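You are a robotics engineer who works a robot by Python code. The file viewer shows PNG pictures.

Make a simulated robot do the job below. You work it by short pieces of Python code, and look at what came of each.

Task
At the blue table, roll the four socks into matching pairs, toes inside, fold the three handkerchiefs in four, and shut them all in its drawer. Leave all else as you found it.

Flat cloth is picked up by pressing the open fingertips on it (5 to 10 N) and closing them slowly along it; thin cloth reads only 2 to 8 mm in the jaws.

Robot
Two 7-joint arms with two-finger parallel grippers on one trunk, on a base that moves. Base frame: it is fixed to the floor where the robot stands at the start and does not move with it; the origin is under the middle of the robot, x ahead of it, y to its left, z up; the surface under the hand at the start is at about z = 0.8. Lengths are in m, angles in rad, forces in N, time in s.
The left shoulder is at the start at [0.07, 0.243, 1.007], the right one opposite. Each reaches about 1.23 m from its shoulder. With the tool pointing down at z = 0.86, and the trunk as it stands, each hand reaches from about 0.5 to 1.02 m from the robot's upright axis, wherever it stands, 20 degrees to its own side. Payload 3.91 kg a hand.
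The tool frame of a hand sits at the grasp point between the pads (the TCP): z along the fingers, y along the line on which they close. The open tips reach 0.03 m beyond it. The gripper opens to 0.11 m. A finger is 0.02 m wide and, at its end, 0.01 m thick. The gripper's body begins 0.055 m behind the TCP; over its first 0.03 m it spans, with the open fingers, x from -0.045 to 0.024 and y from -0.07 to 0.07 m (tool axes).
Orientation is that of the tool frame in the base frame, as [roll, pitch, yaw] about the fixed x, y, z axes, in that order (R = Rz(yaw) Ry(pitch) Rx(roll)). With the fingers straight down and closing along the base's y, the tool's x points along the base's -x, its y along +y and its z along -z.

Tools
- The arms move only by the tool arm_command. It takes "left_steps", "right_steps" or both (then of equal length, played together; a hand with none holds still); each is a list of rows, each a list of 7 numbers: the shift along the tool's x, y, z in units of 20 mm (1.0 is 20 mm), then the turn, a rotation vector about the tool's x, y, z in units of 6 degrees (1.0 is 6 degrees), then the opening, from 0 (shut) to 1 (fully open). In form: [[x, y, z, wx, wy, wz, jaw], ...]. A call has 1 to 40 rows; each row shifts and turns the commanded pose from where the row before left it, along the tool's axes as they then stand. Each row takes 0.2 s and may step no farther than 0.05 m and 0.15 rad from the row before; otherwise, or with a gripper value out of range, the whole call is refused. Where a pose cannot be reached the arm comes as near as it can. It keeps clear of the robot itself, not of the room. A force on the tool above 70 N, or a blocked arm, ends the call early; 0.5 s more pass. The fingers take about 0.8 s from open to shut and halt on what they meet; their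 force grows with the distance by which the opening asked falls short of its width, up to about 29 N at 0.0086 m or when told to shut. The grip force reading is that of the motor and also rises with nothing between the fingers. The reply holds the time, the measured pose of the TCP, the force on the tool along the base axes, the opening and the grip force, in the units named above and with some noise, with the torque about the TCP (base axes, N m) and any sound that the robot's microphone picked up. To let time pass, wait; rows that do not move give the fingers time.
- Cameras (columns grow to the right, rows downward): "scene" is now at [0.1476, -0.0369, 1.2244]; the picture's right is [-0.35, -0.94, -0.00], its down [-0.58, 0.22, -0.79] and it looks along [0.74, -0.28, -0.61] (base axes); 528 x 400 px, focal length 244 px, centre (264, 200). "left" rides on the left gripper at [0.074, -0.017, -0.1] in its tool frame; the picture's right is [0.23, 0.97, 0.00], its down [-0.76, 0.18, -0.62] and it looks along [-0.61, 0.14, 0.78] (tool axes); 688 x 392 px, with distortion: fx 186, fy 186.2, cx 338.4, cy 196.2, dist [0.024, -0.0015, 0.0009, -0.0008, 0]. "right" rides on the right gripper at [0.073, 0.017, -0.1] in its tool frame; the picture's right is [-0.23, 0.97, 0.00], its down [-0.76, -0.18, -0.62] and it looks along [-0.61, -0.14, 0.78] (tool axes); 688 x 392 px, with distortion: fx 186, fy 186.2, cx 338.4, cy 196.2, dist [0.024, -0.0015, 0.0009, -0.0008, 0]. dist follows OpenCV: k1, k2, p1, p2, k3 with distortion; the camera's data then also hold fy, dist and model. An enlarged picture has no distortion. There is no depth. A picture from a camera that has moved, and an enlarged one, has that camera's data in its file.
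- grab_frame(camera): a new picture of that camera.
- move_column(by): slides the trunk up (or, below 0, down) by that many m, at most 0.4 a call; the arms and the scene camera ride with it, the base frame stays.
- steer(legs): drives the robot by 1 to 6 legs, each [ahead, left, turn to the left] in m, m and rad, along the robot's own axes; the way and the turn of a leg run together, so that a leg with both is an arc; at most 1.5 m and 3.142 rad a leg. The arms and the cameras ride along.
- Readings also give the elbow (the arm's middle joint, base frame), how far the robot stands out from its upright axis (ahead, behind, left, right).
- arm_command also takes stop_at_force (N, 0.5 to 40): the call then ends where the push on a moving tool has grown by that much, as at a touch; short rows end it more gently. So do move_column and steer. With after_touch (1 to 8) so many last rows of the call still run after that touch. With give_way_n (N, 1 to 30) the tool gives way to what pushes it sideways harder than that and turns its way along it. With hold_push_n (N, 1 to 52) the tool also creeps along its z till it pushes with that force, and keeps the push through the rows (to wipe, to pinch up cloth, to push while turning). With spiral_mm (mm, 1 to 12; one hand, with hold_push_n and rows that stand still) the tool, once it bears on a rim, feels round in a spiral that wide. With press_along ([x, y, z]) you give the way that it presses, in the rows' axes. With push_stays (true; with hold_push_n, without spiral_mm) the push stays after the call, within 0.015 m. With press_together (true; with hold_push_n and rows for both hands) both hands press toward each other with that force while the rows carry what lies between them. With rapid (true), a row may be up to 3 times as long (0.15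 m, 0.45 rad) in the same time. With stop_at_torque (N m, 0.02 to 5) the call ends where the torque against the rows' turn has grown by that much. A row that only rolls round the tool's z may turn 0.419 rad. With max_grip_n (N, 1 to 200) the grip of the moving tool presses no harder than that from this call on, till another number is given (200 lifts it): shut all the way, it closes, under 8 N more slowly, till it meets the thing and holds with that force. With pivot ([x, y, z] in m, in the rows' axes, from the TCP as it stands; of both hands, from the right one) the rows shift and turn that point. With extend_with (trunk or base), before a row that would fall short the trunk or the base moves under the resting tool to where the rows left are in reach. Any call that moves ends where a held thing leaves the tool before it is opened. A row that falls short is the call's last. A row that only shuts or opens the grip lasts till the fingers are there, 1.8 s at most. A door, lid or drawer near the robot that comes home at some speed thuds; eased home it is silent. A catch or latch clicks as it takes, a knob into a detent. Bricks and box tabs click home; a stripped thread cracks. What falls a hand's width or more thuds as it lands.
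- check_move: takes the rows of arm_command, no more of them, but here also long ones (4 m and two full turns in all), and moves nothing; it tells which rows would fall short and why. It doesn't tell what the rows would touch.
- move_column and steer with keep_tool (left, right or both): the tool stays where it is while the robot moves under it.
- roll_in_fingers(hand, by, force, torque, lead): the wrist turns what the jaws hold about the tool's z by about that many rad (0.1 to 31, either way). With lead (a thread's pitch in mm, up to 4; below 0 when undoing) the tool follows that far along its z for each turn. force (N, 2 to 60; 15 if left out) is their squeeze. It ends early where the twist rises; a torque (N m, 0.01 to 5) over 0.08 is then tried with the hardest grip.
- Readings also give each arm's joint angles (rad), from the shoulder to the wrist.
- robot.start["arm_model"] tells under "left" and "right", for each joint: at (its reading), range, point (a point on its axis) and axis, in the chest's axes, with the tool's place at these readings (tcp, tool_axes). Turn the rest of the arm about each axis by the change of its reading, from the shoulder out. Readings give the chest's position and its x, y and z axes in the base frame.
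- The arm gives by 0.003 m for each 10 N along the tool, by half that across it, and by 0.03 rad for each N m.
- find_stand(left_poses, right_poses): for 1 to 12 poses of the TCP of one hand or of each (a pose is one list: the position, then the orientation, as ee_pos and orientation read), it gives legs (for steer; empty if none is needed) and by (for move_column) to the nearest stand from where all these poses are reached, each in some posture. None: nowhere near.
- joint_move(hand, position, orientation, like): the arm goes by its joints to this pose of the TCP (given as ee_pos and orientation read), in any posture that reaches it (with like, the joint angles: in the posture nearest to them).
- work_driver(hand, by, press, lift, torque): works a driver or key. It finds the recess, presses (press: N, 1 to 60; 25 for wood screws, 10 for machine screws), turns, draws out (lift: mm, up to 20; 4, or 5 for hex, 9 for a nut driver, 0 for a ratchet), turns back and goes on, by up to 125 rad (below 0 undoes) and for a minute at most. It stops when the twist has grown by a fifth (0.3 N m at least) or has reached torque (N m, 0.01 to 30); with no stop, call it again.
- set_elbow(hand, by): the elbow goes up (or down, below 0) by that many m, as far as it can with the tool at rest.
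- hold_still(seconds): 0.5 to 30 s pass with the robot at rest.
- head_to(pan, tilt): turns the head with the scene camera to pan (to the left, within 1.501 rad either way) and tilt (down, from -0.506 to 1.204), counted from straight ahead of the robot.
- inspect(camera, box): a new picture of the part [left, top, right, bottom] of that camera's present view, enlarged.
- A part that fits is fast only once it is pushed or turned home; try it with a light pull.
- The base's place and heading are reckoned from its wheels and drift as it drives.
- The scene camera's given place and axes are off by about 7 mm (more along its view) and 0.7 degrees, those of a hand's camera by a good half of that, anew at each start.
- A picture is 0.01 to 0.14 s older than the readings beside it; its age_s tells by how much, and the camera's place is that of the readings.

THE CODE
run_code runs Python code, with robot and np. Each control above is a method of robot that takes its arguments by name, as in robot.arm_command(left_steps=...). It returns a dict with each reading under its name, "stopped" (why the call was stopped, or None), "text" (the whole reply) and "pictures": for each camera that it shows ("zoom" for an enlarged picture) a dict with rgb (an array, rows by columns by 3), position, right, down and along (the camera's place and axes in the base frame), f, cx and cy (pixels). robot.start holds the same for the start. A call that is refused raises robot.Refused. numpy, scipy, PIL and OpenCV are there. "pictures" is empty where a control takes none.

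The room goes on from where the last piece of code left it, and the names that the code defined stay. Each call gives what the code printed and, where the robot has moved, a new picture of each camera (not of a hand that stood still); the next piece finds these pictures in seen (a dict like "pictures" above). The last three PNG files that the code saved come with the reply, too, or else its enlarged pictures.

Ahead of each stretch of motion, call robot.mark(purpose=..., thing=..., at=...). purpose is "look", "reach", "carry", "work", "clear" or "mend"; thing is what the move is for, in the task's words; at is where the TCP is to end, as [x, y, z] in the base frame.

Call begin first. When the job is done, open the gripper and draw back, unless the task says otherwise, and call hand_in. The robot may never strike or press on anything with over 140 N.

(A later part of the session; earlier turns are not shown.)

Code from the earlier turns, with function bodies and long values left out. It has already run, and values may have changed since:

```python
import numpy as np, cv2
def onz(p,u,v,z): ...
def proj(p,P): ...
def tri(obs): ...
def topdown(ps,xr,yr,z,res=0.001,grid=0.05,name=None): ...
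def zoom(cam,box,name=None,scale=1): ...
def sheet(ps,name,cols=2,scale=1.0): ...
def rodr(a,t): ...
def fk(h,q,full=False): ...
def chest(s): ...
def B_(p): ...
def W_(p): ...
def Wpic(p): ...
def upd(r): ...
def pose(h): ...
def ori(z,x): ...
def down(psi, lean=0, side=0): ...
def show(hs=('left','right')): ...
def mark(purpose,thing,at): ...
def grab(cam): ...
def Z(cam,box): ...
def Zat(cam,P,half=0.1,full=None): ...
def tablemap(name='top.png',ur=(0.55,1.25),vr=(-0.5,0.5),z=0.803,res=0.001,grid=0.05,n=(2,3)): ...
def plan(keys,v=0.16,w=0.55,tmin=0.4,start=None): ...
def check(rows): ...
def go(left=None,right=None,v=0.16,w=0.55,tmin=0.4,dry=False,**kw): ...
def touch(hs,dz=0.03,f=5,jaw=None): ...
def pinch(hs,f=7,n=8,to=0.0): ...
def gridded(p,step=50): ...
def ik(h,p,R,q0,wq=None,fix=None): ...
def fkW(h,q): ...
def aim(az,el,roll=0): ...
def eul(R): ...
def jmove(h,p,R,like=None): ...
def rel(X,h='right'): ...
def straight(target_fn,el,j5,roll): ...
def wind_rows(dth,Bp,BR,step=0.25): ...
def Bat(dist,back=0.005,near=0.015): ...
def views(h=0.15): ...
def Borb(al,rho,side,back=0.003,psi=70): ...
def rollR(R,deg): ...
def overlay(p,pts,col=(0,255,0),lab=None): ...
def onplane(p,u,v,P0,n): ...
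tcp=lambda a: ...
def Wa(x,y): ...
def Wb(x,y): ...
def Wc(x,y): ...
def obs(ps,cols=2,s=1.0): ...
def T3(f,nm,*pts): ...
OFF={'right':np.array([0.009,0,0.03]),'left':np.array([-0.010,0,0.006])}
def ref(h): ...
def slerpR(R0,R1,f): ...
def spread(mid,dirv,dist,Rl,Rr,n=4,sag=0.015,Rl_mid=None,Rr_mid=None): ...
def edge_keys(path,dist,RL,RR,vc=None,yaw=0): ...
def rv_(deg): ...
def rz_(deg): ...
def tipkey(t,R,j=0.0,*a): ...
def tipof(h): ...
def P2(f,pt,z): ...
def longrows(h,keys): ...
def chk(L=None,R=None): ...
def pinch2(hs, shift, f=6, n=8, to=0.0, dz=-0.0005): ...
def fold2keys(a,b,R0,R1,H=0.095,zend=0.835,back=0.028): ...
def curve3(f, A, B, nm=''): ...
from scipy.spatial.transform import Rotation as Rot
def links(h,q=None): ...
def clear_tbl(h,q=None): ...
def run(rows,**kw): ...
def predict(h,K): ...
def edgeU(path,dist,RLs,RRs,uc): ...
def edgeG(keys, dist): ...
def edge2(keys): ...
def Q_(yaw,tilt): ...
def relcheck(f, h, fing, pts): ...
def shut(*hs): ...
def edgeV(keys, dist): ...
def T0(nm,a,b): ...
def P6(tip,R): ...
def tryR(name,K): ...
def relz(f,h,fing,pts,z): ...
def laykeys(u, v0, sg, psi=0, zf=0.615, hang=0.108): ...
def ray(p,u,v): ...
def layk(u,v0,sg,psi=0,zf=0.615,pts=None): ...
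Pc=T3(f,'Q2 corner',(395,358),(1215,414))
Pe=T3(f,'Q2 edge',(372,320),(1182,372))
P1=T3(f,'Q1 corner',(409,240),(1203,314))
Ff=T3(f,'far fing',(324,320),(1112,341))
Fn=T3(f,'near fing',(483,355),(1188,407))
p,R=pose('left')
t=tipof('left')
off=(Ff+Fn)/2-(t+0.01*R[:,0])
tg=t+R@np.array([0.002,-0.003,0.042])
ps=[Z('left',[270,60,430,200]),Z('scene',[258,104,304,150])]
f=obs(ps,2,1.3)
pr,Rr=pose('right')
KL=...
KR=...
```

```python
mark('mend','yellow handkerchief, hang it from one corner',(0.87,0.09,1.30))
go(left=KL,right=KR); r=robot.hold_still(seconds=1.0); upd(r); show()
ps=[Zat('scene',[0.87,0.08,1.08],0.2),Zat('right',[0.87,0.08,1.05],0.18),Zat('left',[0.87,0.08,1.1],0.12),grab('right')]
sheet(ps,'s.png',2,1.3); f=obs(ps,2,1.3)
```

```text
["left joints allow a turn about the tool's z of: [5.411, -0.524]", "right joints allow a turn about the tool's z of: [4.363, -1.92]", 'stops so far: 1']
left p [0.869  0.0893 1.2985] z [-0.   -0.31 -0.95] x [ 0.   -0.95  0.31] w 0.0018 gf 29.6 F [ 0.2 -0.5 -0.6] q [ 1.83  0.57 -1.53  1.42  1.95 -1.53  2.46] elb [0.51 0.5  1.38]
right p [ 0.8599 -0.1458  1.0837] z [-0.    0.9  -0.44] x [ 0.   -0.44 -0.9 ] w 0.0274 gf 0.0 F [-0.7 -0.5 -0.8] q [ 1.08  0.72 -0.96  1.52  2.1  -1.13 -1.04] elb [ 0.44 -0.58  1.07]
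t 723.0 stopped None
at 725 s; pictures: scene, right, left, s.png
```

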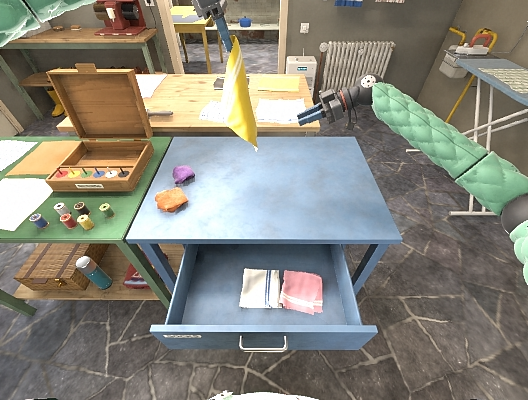

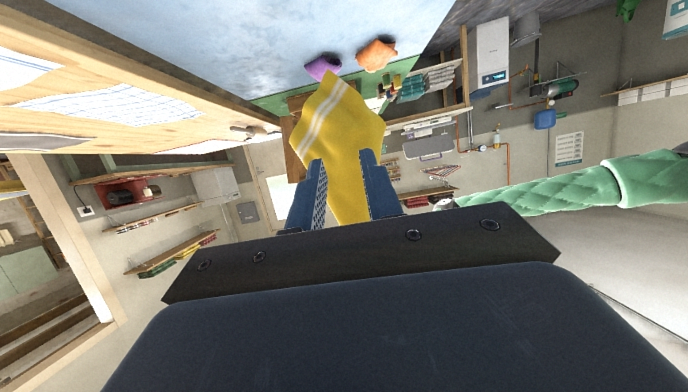

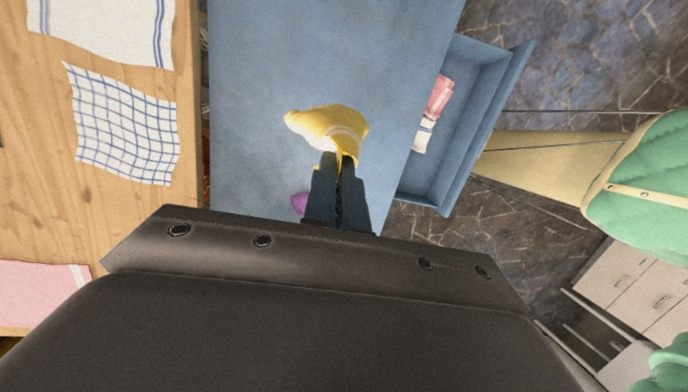

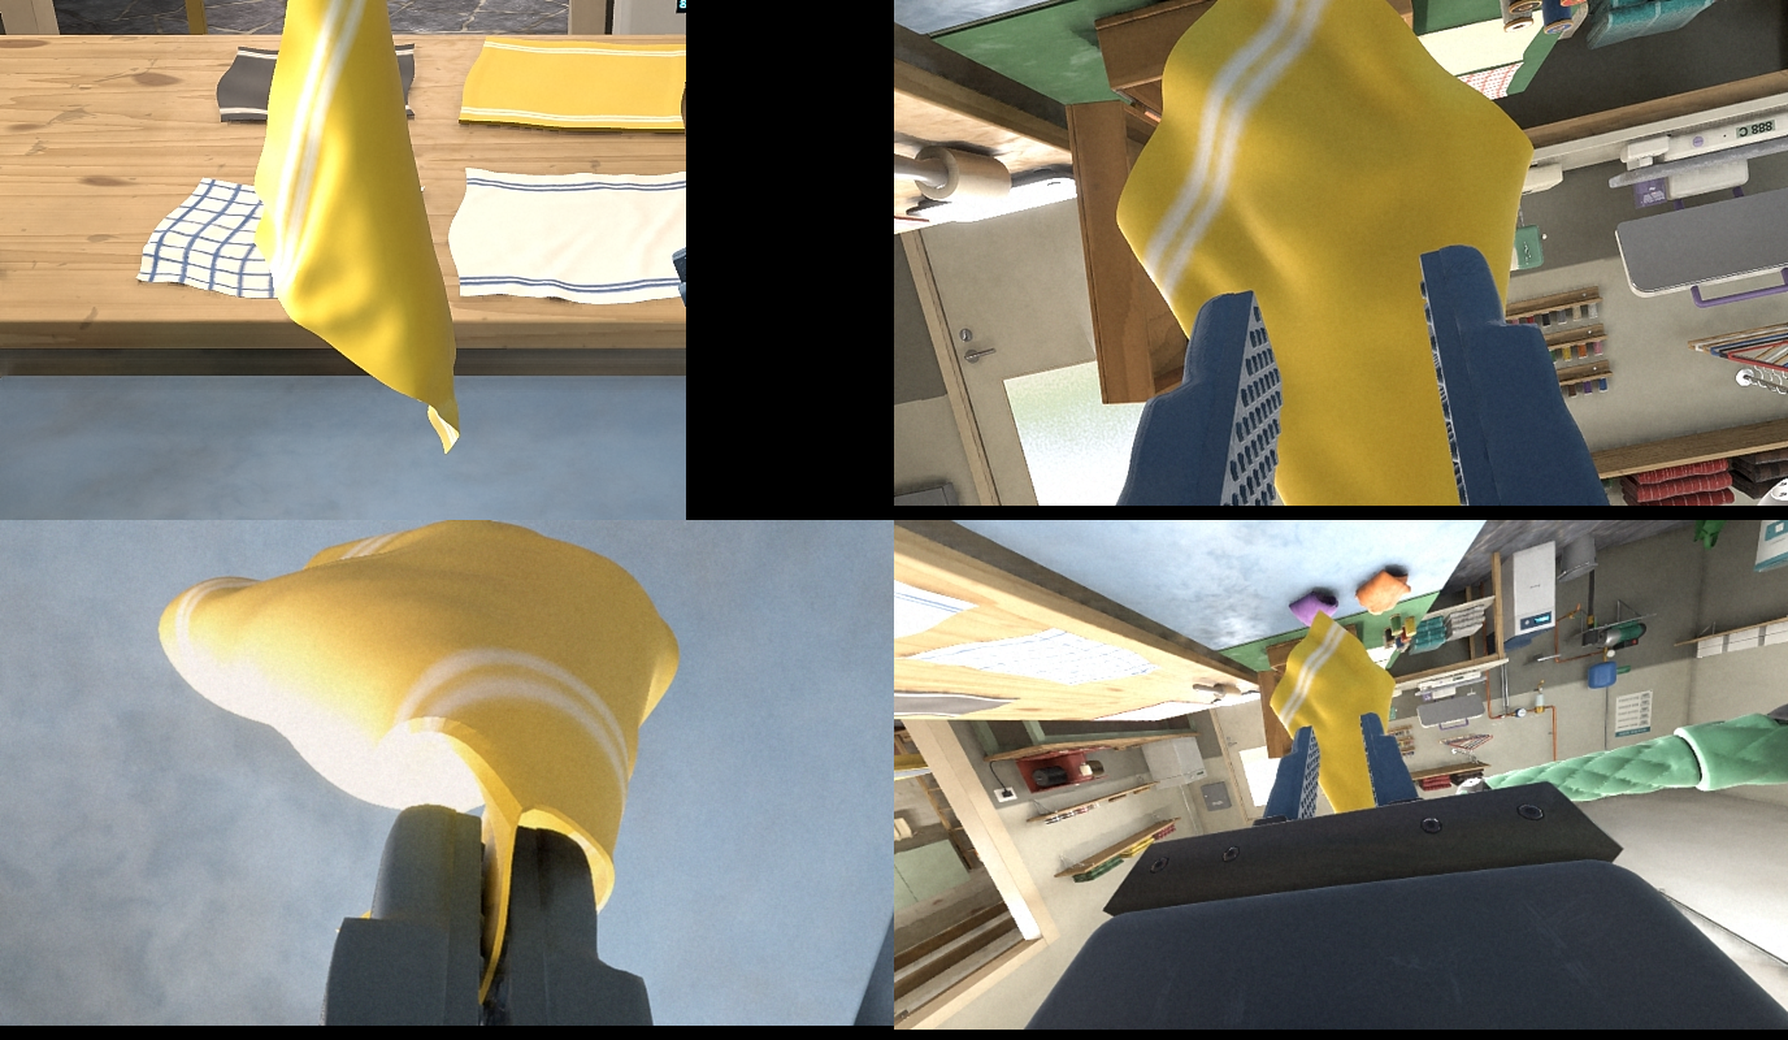

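```python
Q=Rot.from_euler('x',-16,degrees=True).as_matrix()
KL=[tipkey((0.868,0.08,1.27),Q@down(30),0,1.3),tipkey((0.864,0.08,1.27),Q@down(-35),0,1.2),tipkey((0.86,0.08,1.27),Q@down(-105),0,1.5)]
predict('left',KL); print(go(left=KL,dry=True)['text'])
go(left=KL); r=robot.hold_still(seconds=1.0); upd(r); show()
ps=[Zat('scene',[0.86,0.06,1.06],0.18),Z('right',[250,50,450,200]),Zat('left',[0.86,0.08,1.05],0.14)]
sheet(ps,'s.png',2,1.3); f=obs(ps,2,1.3)
```

```text
left [ 1.79  0.56 -1.45  1.42  1.88 -1.6   1.44] [0.53 0.5  1.36] (0.565, 0.562)
left [ 1.73  0.56 -1.37  1.43  1.83 -1.64  0.32] [0.53 0.5  1.34] (0.542, 0.541)
left [ 1.69  0.55 -1.3   1.44  1.79 -1.68 -0.88] [0.53 0.49 1.32] (0.521, 0.521)
27 rows; every row is in reach
every row is in reach
["left joints allow a turn about the tool's z of: [2.094, -4.014]", 'stops so far: 1']
left p [0.8599 0.0881 1.2988] z [-0.   -0.28 -0.96] x [ 0.26  0.93 -0.27] w 0.0018 gf 29.2 F [ 0.4 -0.3 -0.6] q [ 1.67  0.56 -1.28  1.44  1.78 -1.69 -0.88] elb [0.53 0.49 1.32]
right p [ 0.8599 -0.1459  1.0836] z [-0.    0.9  -0.44] x [ 0.   -0.44 -0.9 ] w 0.0274 gf 0.0 F [-0.7 -0.9 -0.9] q [ 1.08  0.72 -0.96  1.52  2.1  -1.13 -1.04] elb [ 0.43 -0.58  1.07]
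t 731.5 stopped None
at 732 s; pictures: scene, left, s.png
```

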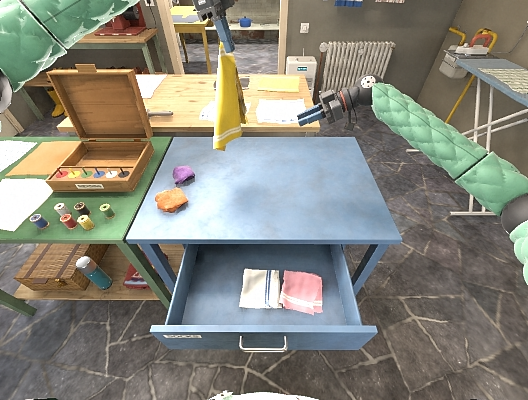

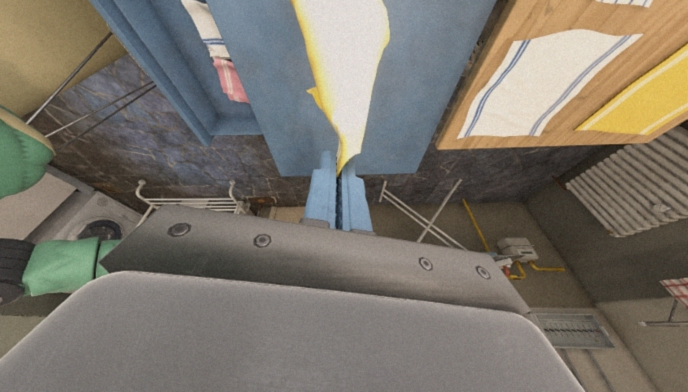

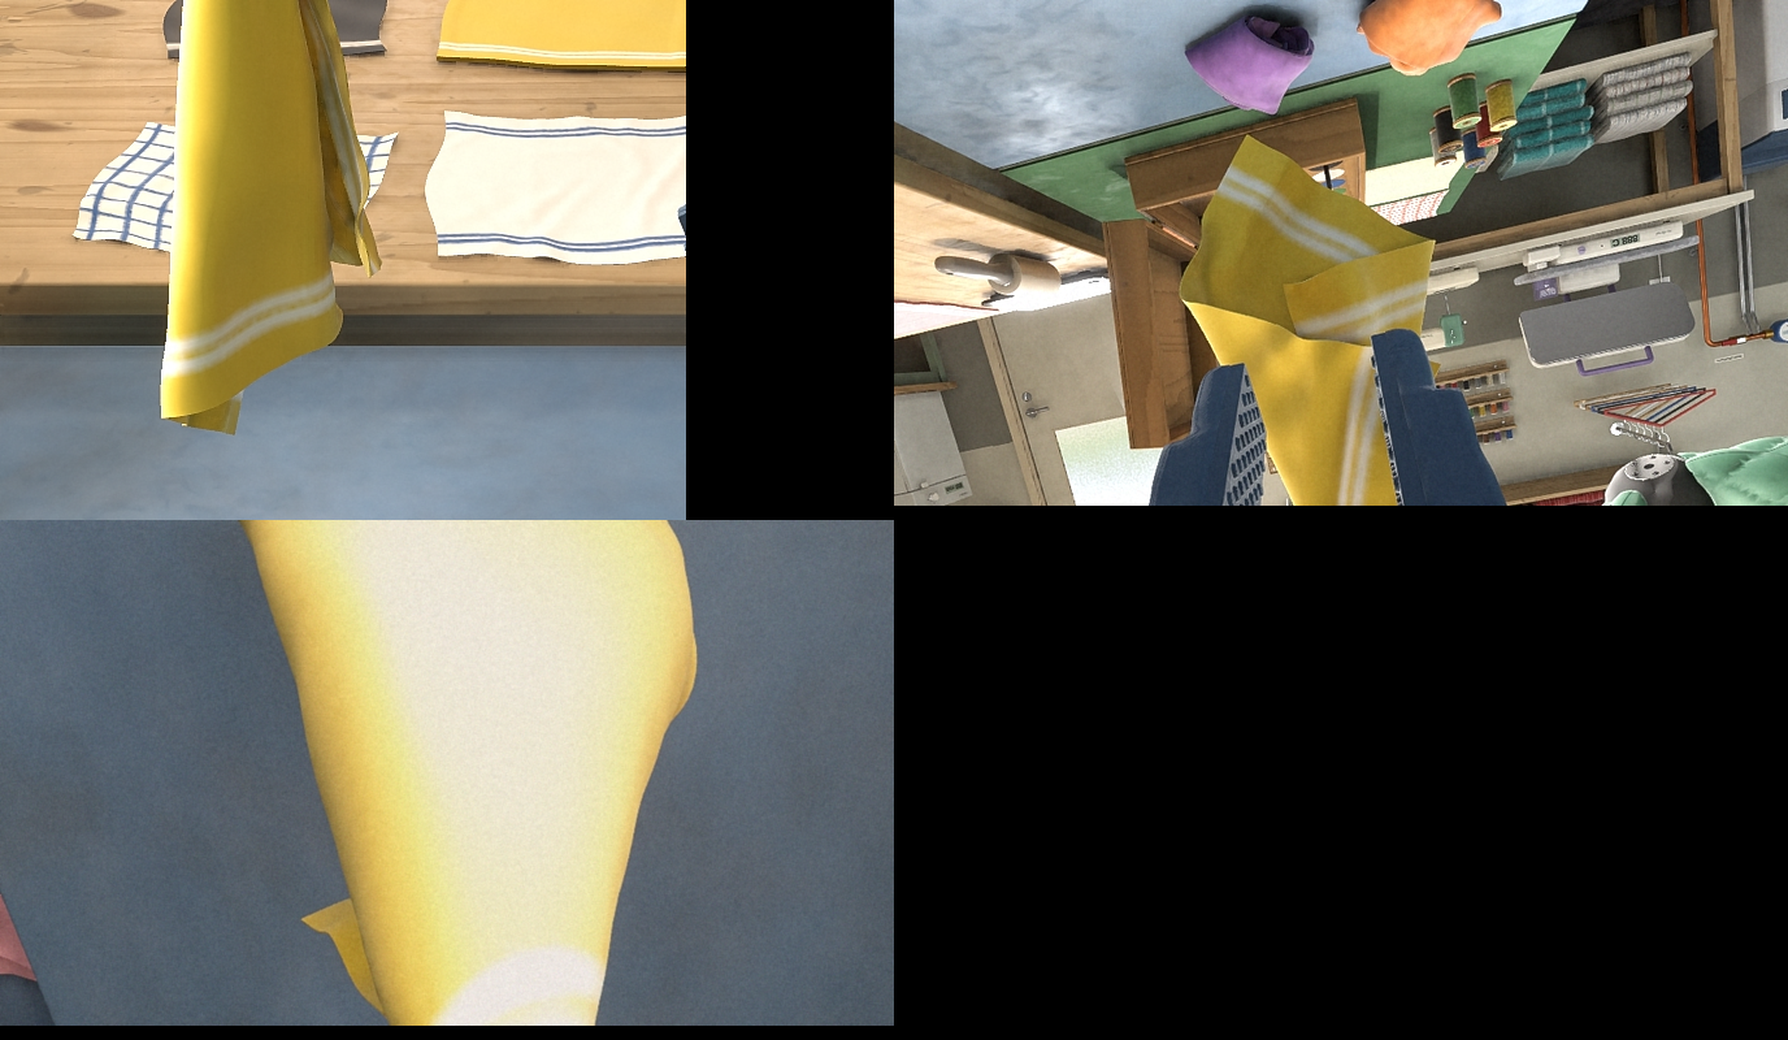

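```python
b=T3(f,'b',(372,276),(1440,366),(302,918))
H=curve3(f,[(1345,341),(1300,336),(1240,315),(1183,298)],[(372,276),(366,266),(348,262),(332,262)],'hem')
H=curve3(f,[(330,933),(350,970),(380,1012)],[(372,276),(381,262),(372,225),(360,180),(345,100)],'edge')
```

```text
b [0.8115 0.0464 1.0776] [3.3 1.4 3.7]
hem (1345, 341) [0.8526 0.0473 1.0578] 0.0 [370. 272.]
hem (1300, 336) [0.8744 0.0573 1.0507] 0.0 [353. 263.]
hem (1240, 315) [0.9014 0.055  1.0346] 0.0 [362. 265.]
hem (1183, 298) [0.929  0.0601 1.02  ] 0.0 [356. 264.]
edge (330, 933) [0.82   0.0437 1.0741] 0.0001 [372. 275.]
edge (350, 970) [0.8278 0.0428 1.0962] 0.0001 [372. 227.]
edge (380, 1012) [0.8398 0.0512 1.1359] 0.0002 [352. 137.]
at 732 s; pictures: none, as the robot has not moved
```

```python
Rg=down(56,65); z=Rg[:,2]
bb=np.array([0.86,0.021,1.078])
KL=[tipkey((0.86,0.08,1.27),Q@down(-50),0,2.0)]
KR=[tipkey(bb-0.06*z-0.004*Rg[:,0],Rg,0.022,2.0)]
predict('right',KR); print(go(left=KL,right=KR,dry=True)['text'])
mark('mend','yellow handkerchief, neighbouring corner',(0.856,0.015,1.083))
go(left=KL,right=KR); r=robot.hold_still(seconds=0.8); upd(r); show()
ps=[Zat('scene',[0.855,0.015,1.08],0.07),Z('right',[270,90,420,200]),Zat('left',[0.86,0.02,1.08],0.08)]
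sheet(ps,'s.png',2,1.3); f=obs(ps,2,1.3)
```

```text
right [ 0.89  0.61 -0.77  1.91  1.14 -0.91 -0.02] [ 0.43 -0.53  0.99] (0.218, 0.249)
10 rows; every row is in reach
every row is in reach
["left joints allow a turn about the tool's z of: [2.967, -2.967]", "right joints allow a turn about the tool's z of: [3.491, -6.283]", 'stops so far: 1']
left p [0.8592 0.0891 1.2998] z [ 0.   -0.27 -0.96] x [-0.64  0.74 -0.21] w 0.0018 gf 29.5 F [ 0.3 -0.1 -0.5] q [ 1.71  0.56 -1.34  1.44  1.81 -1.66  0.07] elb [0.53 0.49 1.33]
right p [ 0.8155 -0.0446  1.1207] z [ 0.5   0.75 -0.43] x [-0.24 -0.35 -0.9 ] w 0.0243 gf 0.0 F [-0.2 -0.8 -0.6] q [ 1.19  0.77 -1.18  1.91  1.23 -0.64  0.13] elb [ 0.44 -0.6   1.12]
t 735.5 stopped None
at 736 s; pictures: scene, right, left, s.png
```

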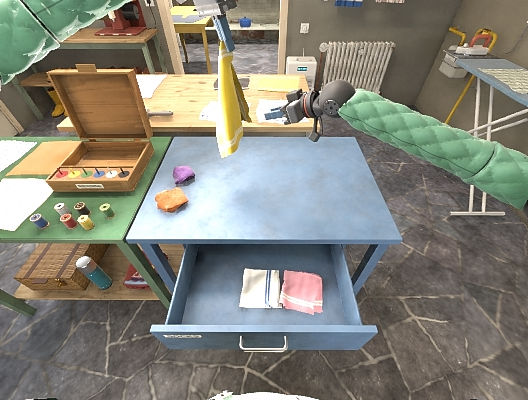

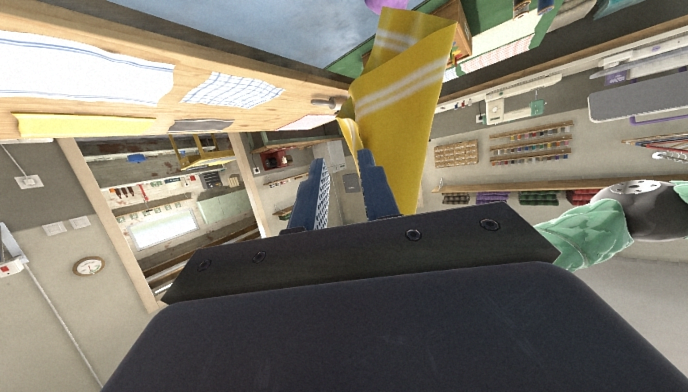

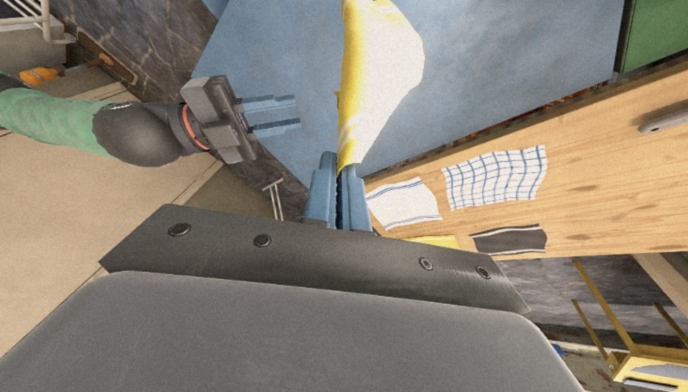

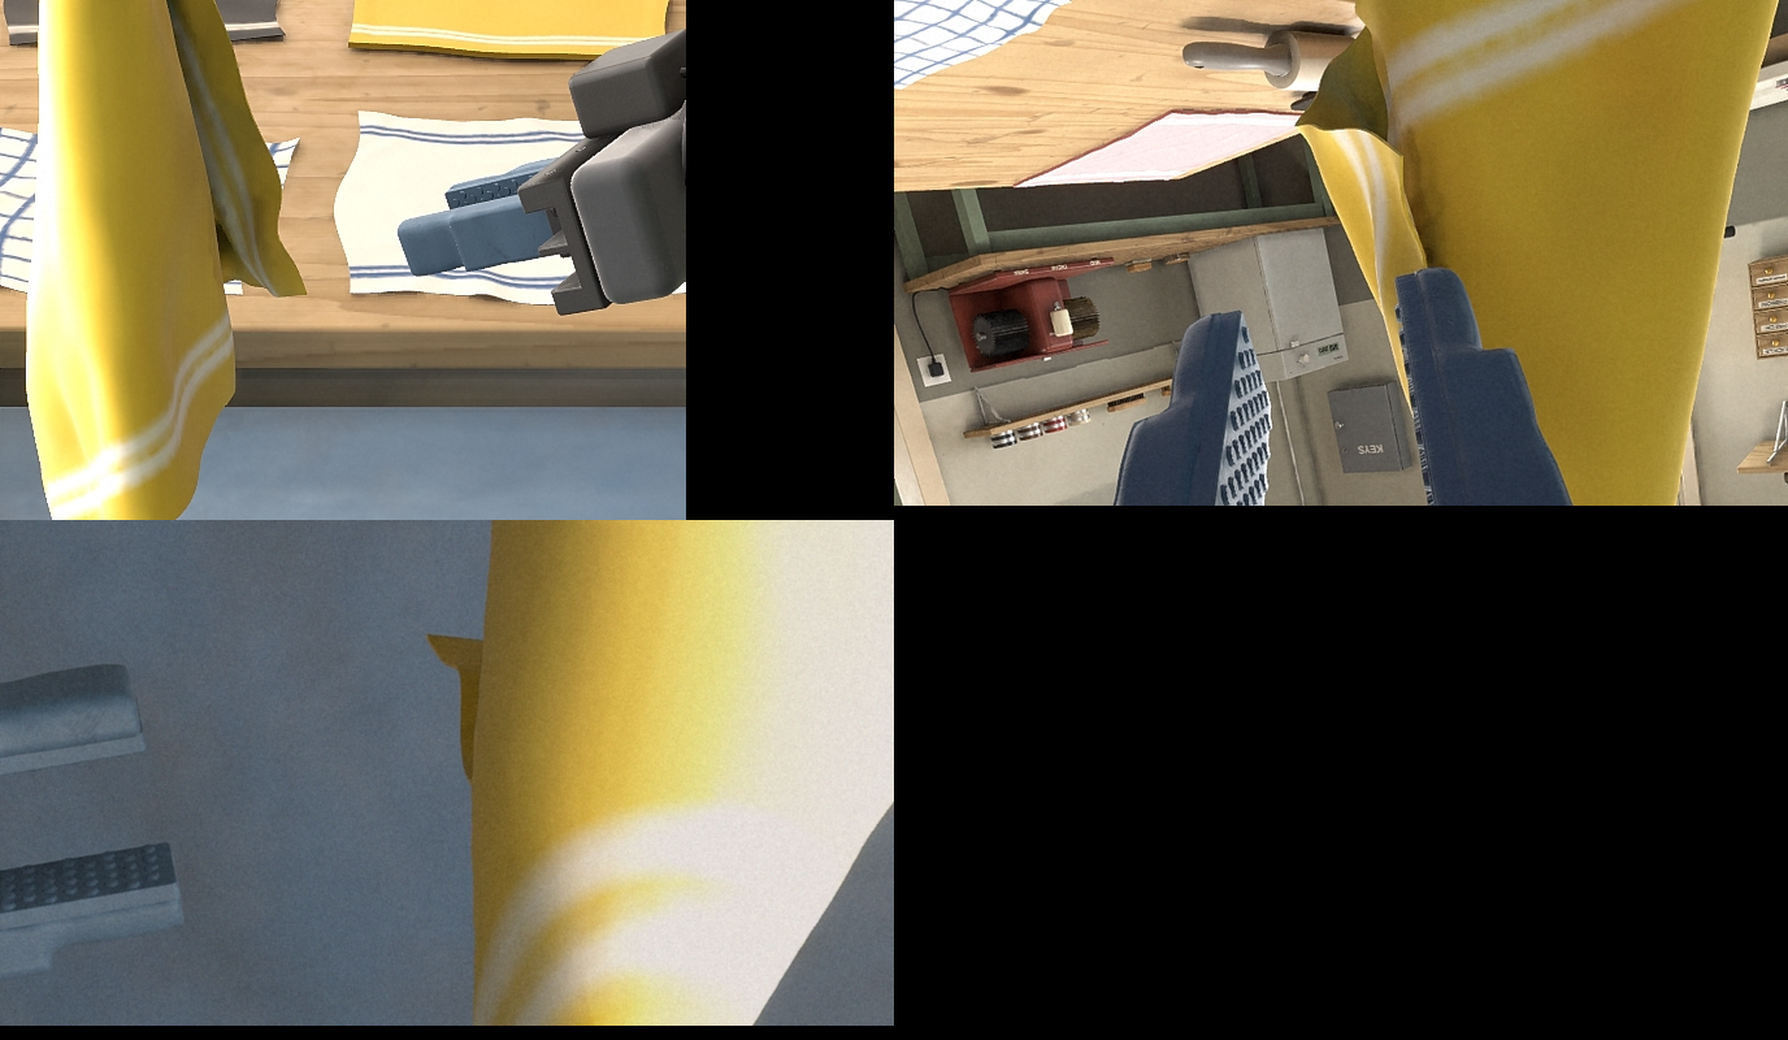

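```python
b=T3(f,'b',(306,293),(1297,127),(427,634))
b2=T3(f,'hem',(274,296),(1365,130),(484,640))
H=curve3(f,[(300,272),(279,238),(281,200),(268,150)],[(1297,127),(1330,205),(1375,300),(1410,405)],'edge')
H=curve3(f,[(1330,127),(1375,134),(1403,156)],[(306,293),(274,296),(255,285),(222,278)],'hem')
p,R=pose('right'); t=tipof('right')
Fn=T3(f,'near fing',(415,274),(1430,268),(123,664))
print('true',np.round(t+0.01*R[:,0]+0.017*R[:,1],4),np.round(t+0.01*R[:,0]-0.017*R[:,1],4))
for P in (b,b2,*H): print(np.round(R.T@(P-t),4))
cam=f((1297,127))[0]; print('cam only',[np.round(R.T@(cam[0]['position']+ray(*cam)*s-t),4) for s in (0.17,0.19,0.21)])
```

```text
b [0.8478 0.025  1.0644] [6.2 9.4 9.1]
hem [0.8485 0.0391 1.0659] [3.8 3.  3.1]
edge (300, 272) [0.8619 0.0322 1.071 ] 0.0 [1318.  176.]
edge (279, 238) [0.8634 0.0402 1.0852] 0.0002 [1345.  237.]
edge (281, 200) [0.8564 0.0383 1.1048] 0.0 [1379.  313.]
edge (268, 150) [0.856  0.0424 1.1253] 0.0001 [1406.  392.]
hem (1330, 127) [0.8648 0.0446 1.0593] 0.0 [272. 295.]
hem (1375, 134) [0.8517 0.0429 1.0652] 0.0013 [274. 296.]
hem (1403, 156) [0.8414 0.0372 1.072 ] 0.0 [286. 295.]
near fing [ 0.8062 -0.0145  1.0979] [1.6 1.7 1.9]
true [ 0.8141 -0.0161  1.0989] [ 0.8424 -0.035   1.0988]
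[0.0187 0.0118 0.0625]
[0.0122 0.0191 0.0729]
[0.0123 0.0086 0.088 ]
[0.0108 0.0185 0.0777]
[0.009  0.024  0.0653]
cam only [array([0.0288, 0.005 , 0.0341]), array([0.0236, 0.0035, 0.0534]), array([0.0184, 0.002 , 0.0726])]
at 736 s; pictures: none, as the robot has not moved
```

```python
ps=[Zat('scene',[0.855,0.015,1.08],0.07),Z('right',[270,90,420,200]),Zat('left',[0.86,0.02,1.08],0.08)]
sheet(ps,'s.png',2,1.3); f=obs(ps,2,1.3)
```

```text
at 736 s; pictures: s.png
```

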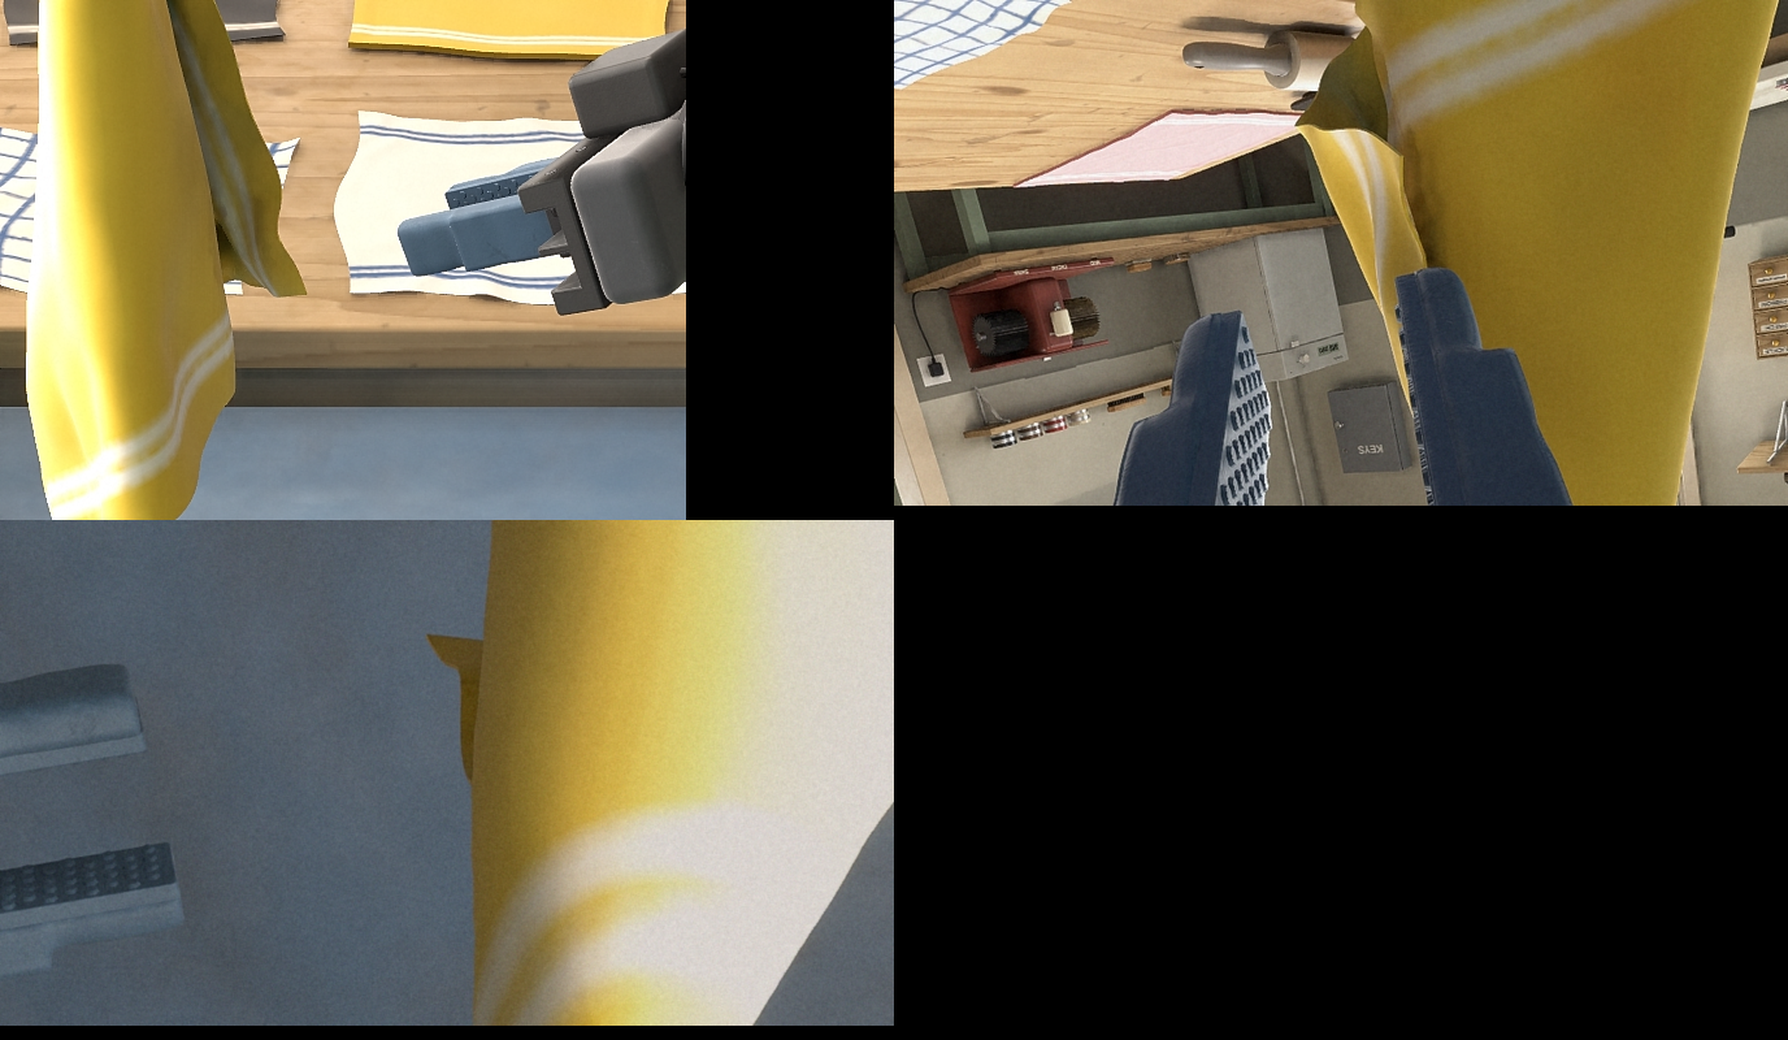

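```python
b=T3(f,'b SL',(306,293),(427,634))
b=T3(f,'b all',(306,293),(427,634),(1403,156))
H=curve3(f,[(1375,134),(1340,128),(1297,127)],[(306,293),(274,296),(255,285),(222,278)],'hem')
E=curve3(f,[(300,272),(279,238),(281,200)],[(1403,156),(1404,190),(1425,260),(1430,300)],'edge')
E2=curve3(f,[(442,660),(461,675),(463,740)],[(306,293),(300,272),(279,238),(281,200),(268,150)],'edge')
for P in (b,*H,*E,*E2): print(np.round(R.T@(P-t),4))
```

```text
b SL [0.8379 0.03   1.0741] [1.1 1.1]
b all [0.8377 0.03   1.0736] [1.5 0.8 0.9]
hem (1375, 134) [0.8517 0.0429 1.0652] 0.0013 [274. 296.]
hem (1340, 128) [0.8611 0.0434 1.0606] 0.0001 [274. 296.]
hem (1297, 127) [0.8807 0.0521 1.0548] 0.0 [256. 285.]
edge (300, 272) [0.8383 0.031  1.0835] 0.0002 [1409.  208.]
edge (279, 238) [0.8416 0.0389 1.0964] 0.0001 [1426.  267.]
edge (281, 200) [0.8442 0.0388 1.107 ] 0.0071 [1430.  300.]
edge (442, 660) [0.8435 0.0294 1.0715] 0.0004 [306. 293.]
edge (461, 675) [0.8485 0.0297 1.0688] 0.0006 [306. 293.]
edge (463, 740) [0.852  0.0382 1.1056] 0.0002 [281. 203.]
[0.011  0.0231 0.0573]
[0.0108 0.0185 0.0777]
[0.0124 0.0109 0.0847]
[ 0.0099 -0.0005  0.1036]
[0.0015 0.0231 0.0542]
[-0.0137  0.0248  0.0563]
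[-0.0239  0.0226  0.053 ]
[0.0117 0.0178 0.0607]
[0.0129 0.0139 0.0646]
[-0.0242  0.0158  0.0571]
at 736 s; pictures: none, as the robot has not moved
```

```python
go(right=[tipkey(t+R@np.array([0.002,0.019,0.035]),R,0.022,0.7),tipkey(t+R@np.array([0.002,0.018,0.080]),R,0.019,0.8)]); show()
ps=[Zat('scene',tipof('right'),0.06),Z('right',[280,110,400,200]),Zat('left',tipof('right'),0.06)]
sheet(ps,'s.png',2,1.3); f=obs(ps,2,1.3)
```

```text
["right joints allow a turn about the tool's z of: [3.491, -6.109]", 'stops so far: 1']
left p [0.8593 0.0899 1.2997] z [ 0.   -0.27 -0.96] x [-0.64  0.74 -0.21] w 0.0018 gf 29.0 F [ 0.1 -0.2 -0.4] q [ 1.71  0.56 -1.34  1.44  1.81 -1.66  0.07] elb [0.53 0.49 1.33]
right p [0.8402 0.0238 1.0844] z [ 0.51  0.75 -0.42] x [-0.24 -0.35 -0.91] w 0.0182 gf 0.1 F [-0.4 -0.4 -0.4] q [ 1.16  0.63 -1.19  1.82  1.09 -0.64  0.19] elb [ 0.47 -0.54  1.09]
t 738.3 stopped None
at 738 s; pictures: scene, right, s.png
```

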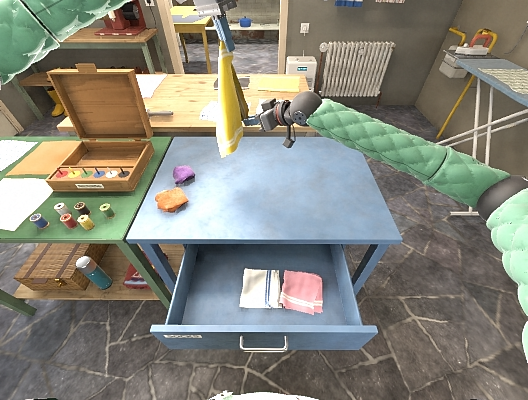

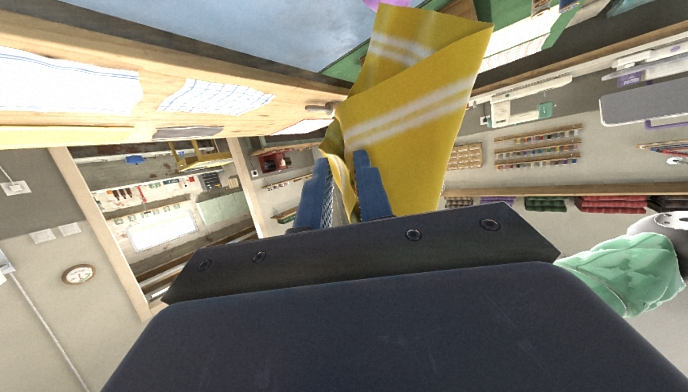

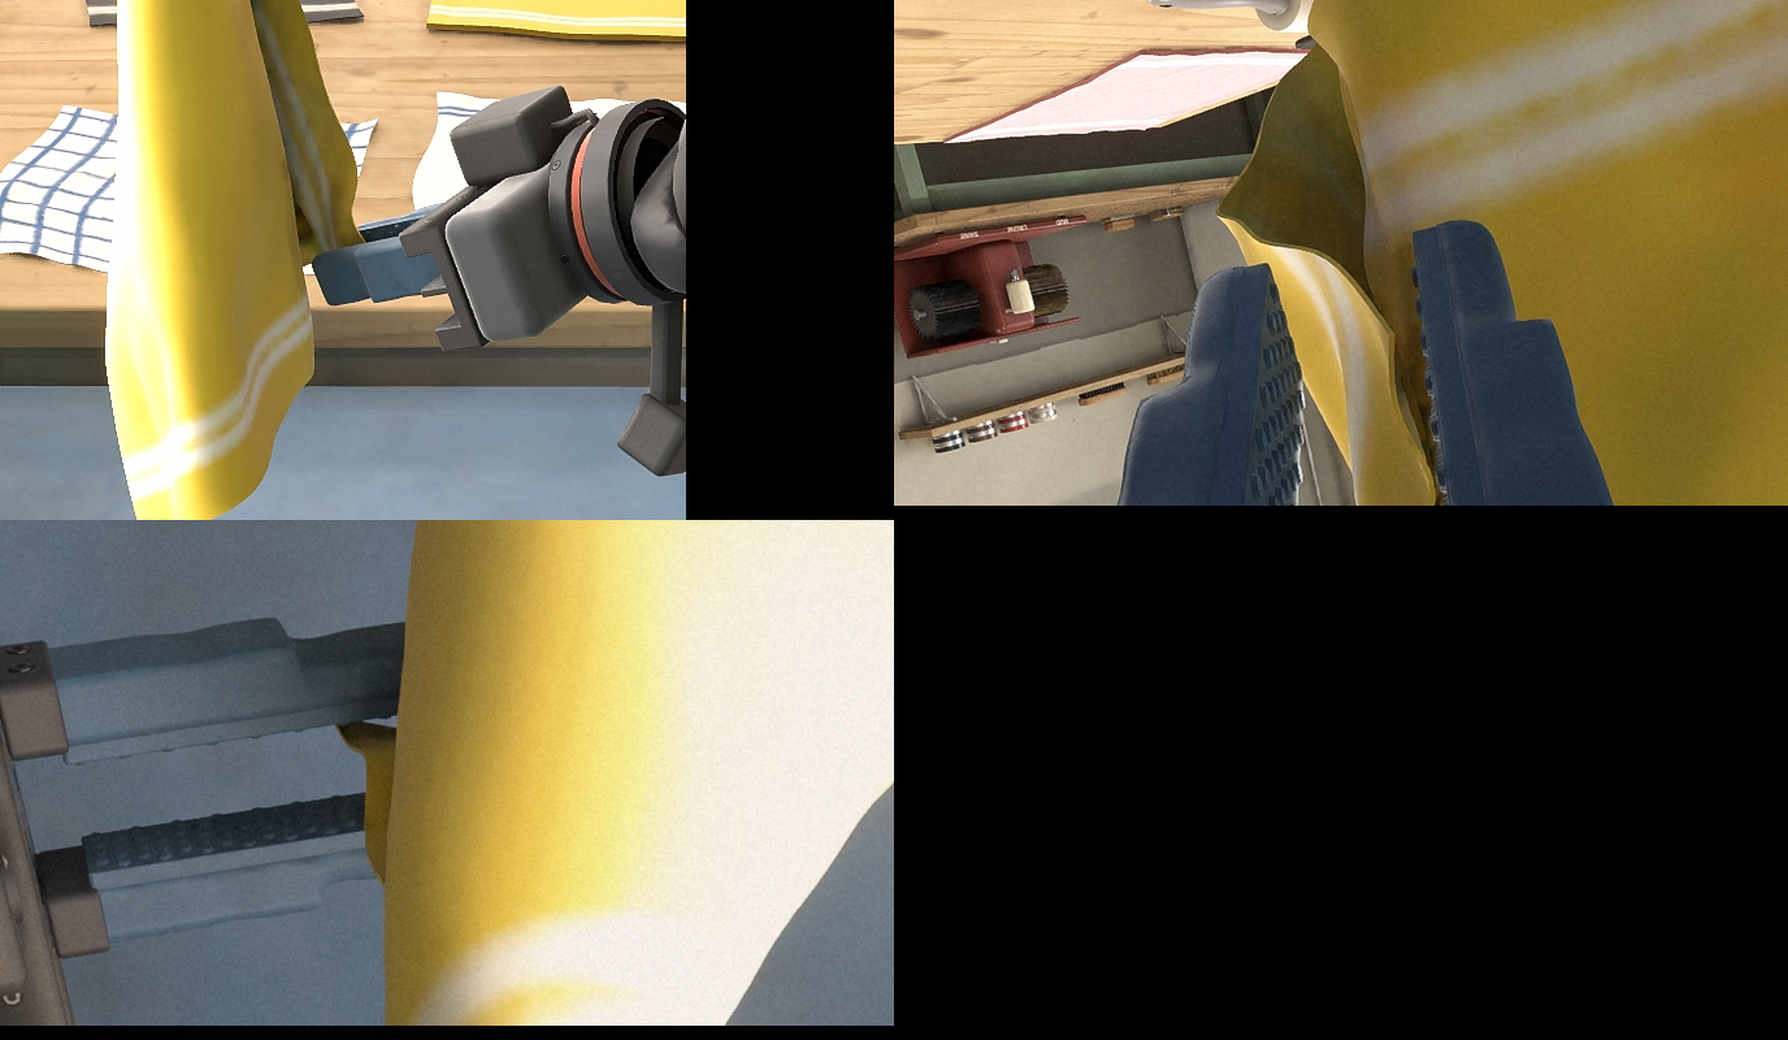

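```python
shut('right'); show()
OFF['left']=np.array([0.01,0,0.004]); OFF['right']=np.array([-0.01,0,0.008])
l0,r0=ref('left'),ref('right'); e=r0-l0; print(np.round(l0,3),np.round(r0,3),np.linalg.norm(e),np.degrees(np.arctan2(e[1],e[0])),np.degrees(np.arcsin(e[2]/np.linalg.norm(e))))
def Rx(a): return Rot.from_euler('x',a,degrees=True).as_matrix()
m0=(l0+r0)/2; m1=np.array([0.82,0.0,1.14])
KL=[];KR=[]
for fr,az,el,d,psl,tl_,ll,psr,lr in [(0.25,-68,-60,0.205,-85,-12,-2,90,55),(0.5,-40,-42,0.203,-120,-8,-5,125,38),(0.75,-16,-21,0.208,-152,-4,-8,155,18),(1,0,0,0.222,-180,0,-8,180,2)]:
    a,b_=np.radians(az),np.radians(el); e=np.array([np.cos(a)*np.cos(b_),np.sin(a)*np.cos(b_),np.sin(b_)]); m=m0+(m1-m0)*fr
    A=Rx(tl_)@down(psl,ll); B=down(psr,lr)
    KL.append((m-e*d/2-A@OFF['left'],A,0.0,1.2)); KR.append((m+e*d/2-B@OFF['right'],B,0.0,1.2))
predict('left',KL); predict('right',KR); print(go(left=KL,right=KR,dry=True)['text'])
```

```text
["right joints allow a turn about the tool's z of: [3.491, -6.109]", 'stops so far: 1']
left p [0.8593 0.0898 1.2997] z [ 0.   -0.27 -0.96] x [-0.64  0.74 -0.21] w 0.0018 gf 29.3 F [ 0.1 -0.4 -0.7] q [ 1.71  0.56 -1.34  1.44  1.81 -1.66  0.07] elb [0.53 0.49 1.33]
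right p [0.8402 0.0244 1.0844] z [ 0.51  0.75 -0.42] x [-0.24 -0.35 -0.91] w 0.0018 gf 29.1 F [-0.4 -0.6 -0.4] q [ 1.16  0.63 -1.19  1.82  1.09 -0.64  0.19] elb [ 0.47 -0.54  1.09]
t 739.0 stopped None
[0.853 0.096 1.294] [0.847 0.034 1.09 ] 0.21305500094472263 -95.75859231744471 -72.93307370880538
left [ 1.7   0.58 -1.35  1.55  1.76 -1.71 -0.46] [0.53 0.51 1.32] (0.525, 0.523)
left [ 1.68  0.6  -1.38  1.72  1.68 -1.73 -0.94] [0.52 0.52 1.31] (0.517, 0.515)
left [ 1.66  0.58 -1.42  1.87  1.57 -1.7  -1.36] [0.53 0.51 1.3 ] (0.506, 0.504)
left [ 1.62  0.54 -1.47  1.93  1.51 -1.65 -1.75] [0.54 0.49 1.28] (0.485, 0.484)
right [ 1.11  0.51 -0.96  1.52  1.79 -1.18 -0.8 ] [ 0.5  -0.48  1.06] (0.253, 0.275)
right [ 1.32  0.35 -1.07  1.16  1.84 -1.72 -1.36] [ 0.56 -0.4   1.14] (0.329, 0.344)
right [ 1.48  0.24 -1.25  1.02  1.63 -1.88 -1.9 ] [ 0.59 -0.34  1.22] (0.411, 0.419)
right [ 1.55  0.24 -1.33  1.12  1.47 -1.79 -2.29] [ 0.59 -0.34  1.25] (0.448, 0.453)
24 rows; every row is in reach
every row is in reach
at 739 s; pictures: scene, right
```

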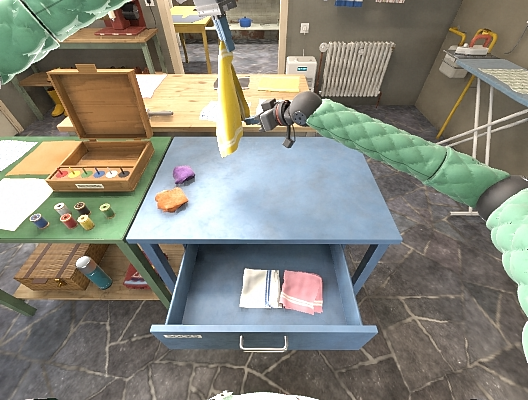

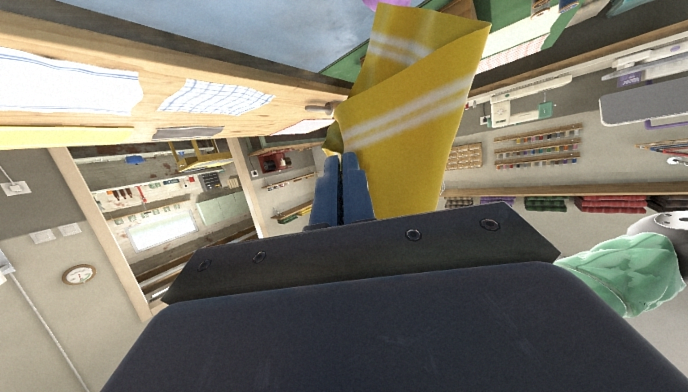

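```python
mark('mend','yellow handkerchief, spread by two corners',(0.93,0.0,1.15))
go(left=KL,right=KR); r=robot.hold_still(seconds=0.6); upd(r); show()
ps=[Zat('scene',[0.82,0.0,1.0],0.2),Zat('left',[0.82,0.0,1.05],0.16),Zat('right',[0.82,0.0,1.08],0.14)]
sheet(ps,'s.png',2,1.3); f=obs(ps,2,1.3)
```

```text
["left joints allow a turn about the tool's z of: [1.222, -4.712]", "right joints allow a turn about the tool's z of: [5.236, -0.698]", 'stops so far: 1']
left p [ 0.6999 -0.0017  1.1428] z [ 0.13 -0.   -0.99] x [0.99 0.01 0.13] w 0.0018 gf 29.6 F [ 0.1 -0.2  0.1] q [ 1.6   0.53 -1.45  1.92  1.5  -1.66 -1.74] elb [0.54 0.48 1.28]
right p [ 9.4100e-01 -4.0000e-04  1.1481e+00] z [-0.03  0.   -1.  ] x [ 1.    0.   -0.03] w 0.0018 gf 29.0 F [-0.4 -0.6 -0.4] q [ 1.6   0.26 -1.44  1.13  1.56 -1.72 -2.28] elb [ 0.58 -0.35  1.28]
t 746.1 stopped None
at 746 s; pictures: scene, right, left, s.png
```

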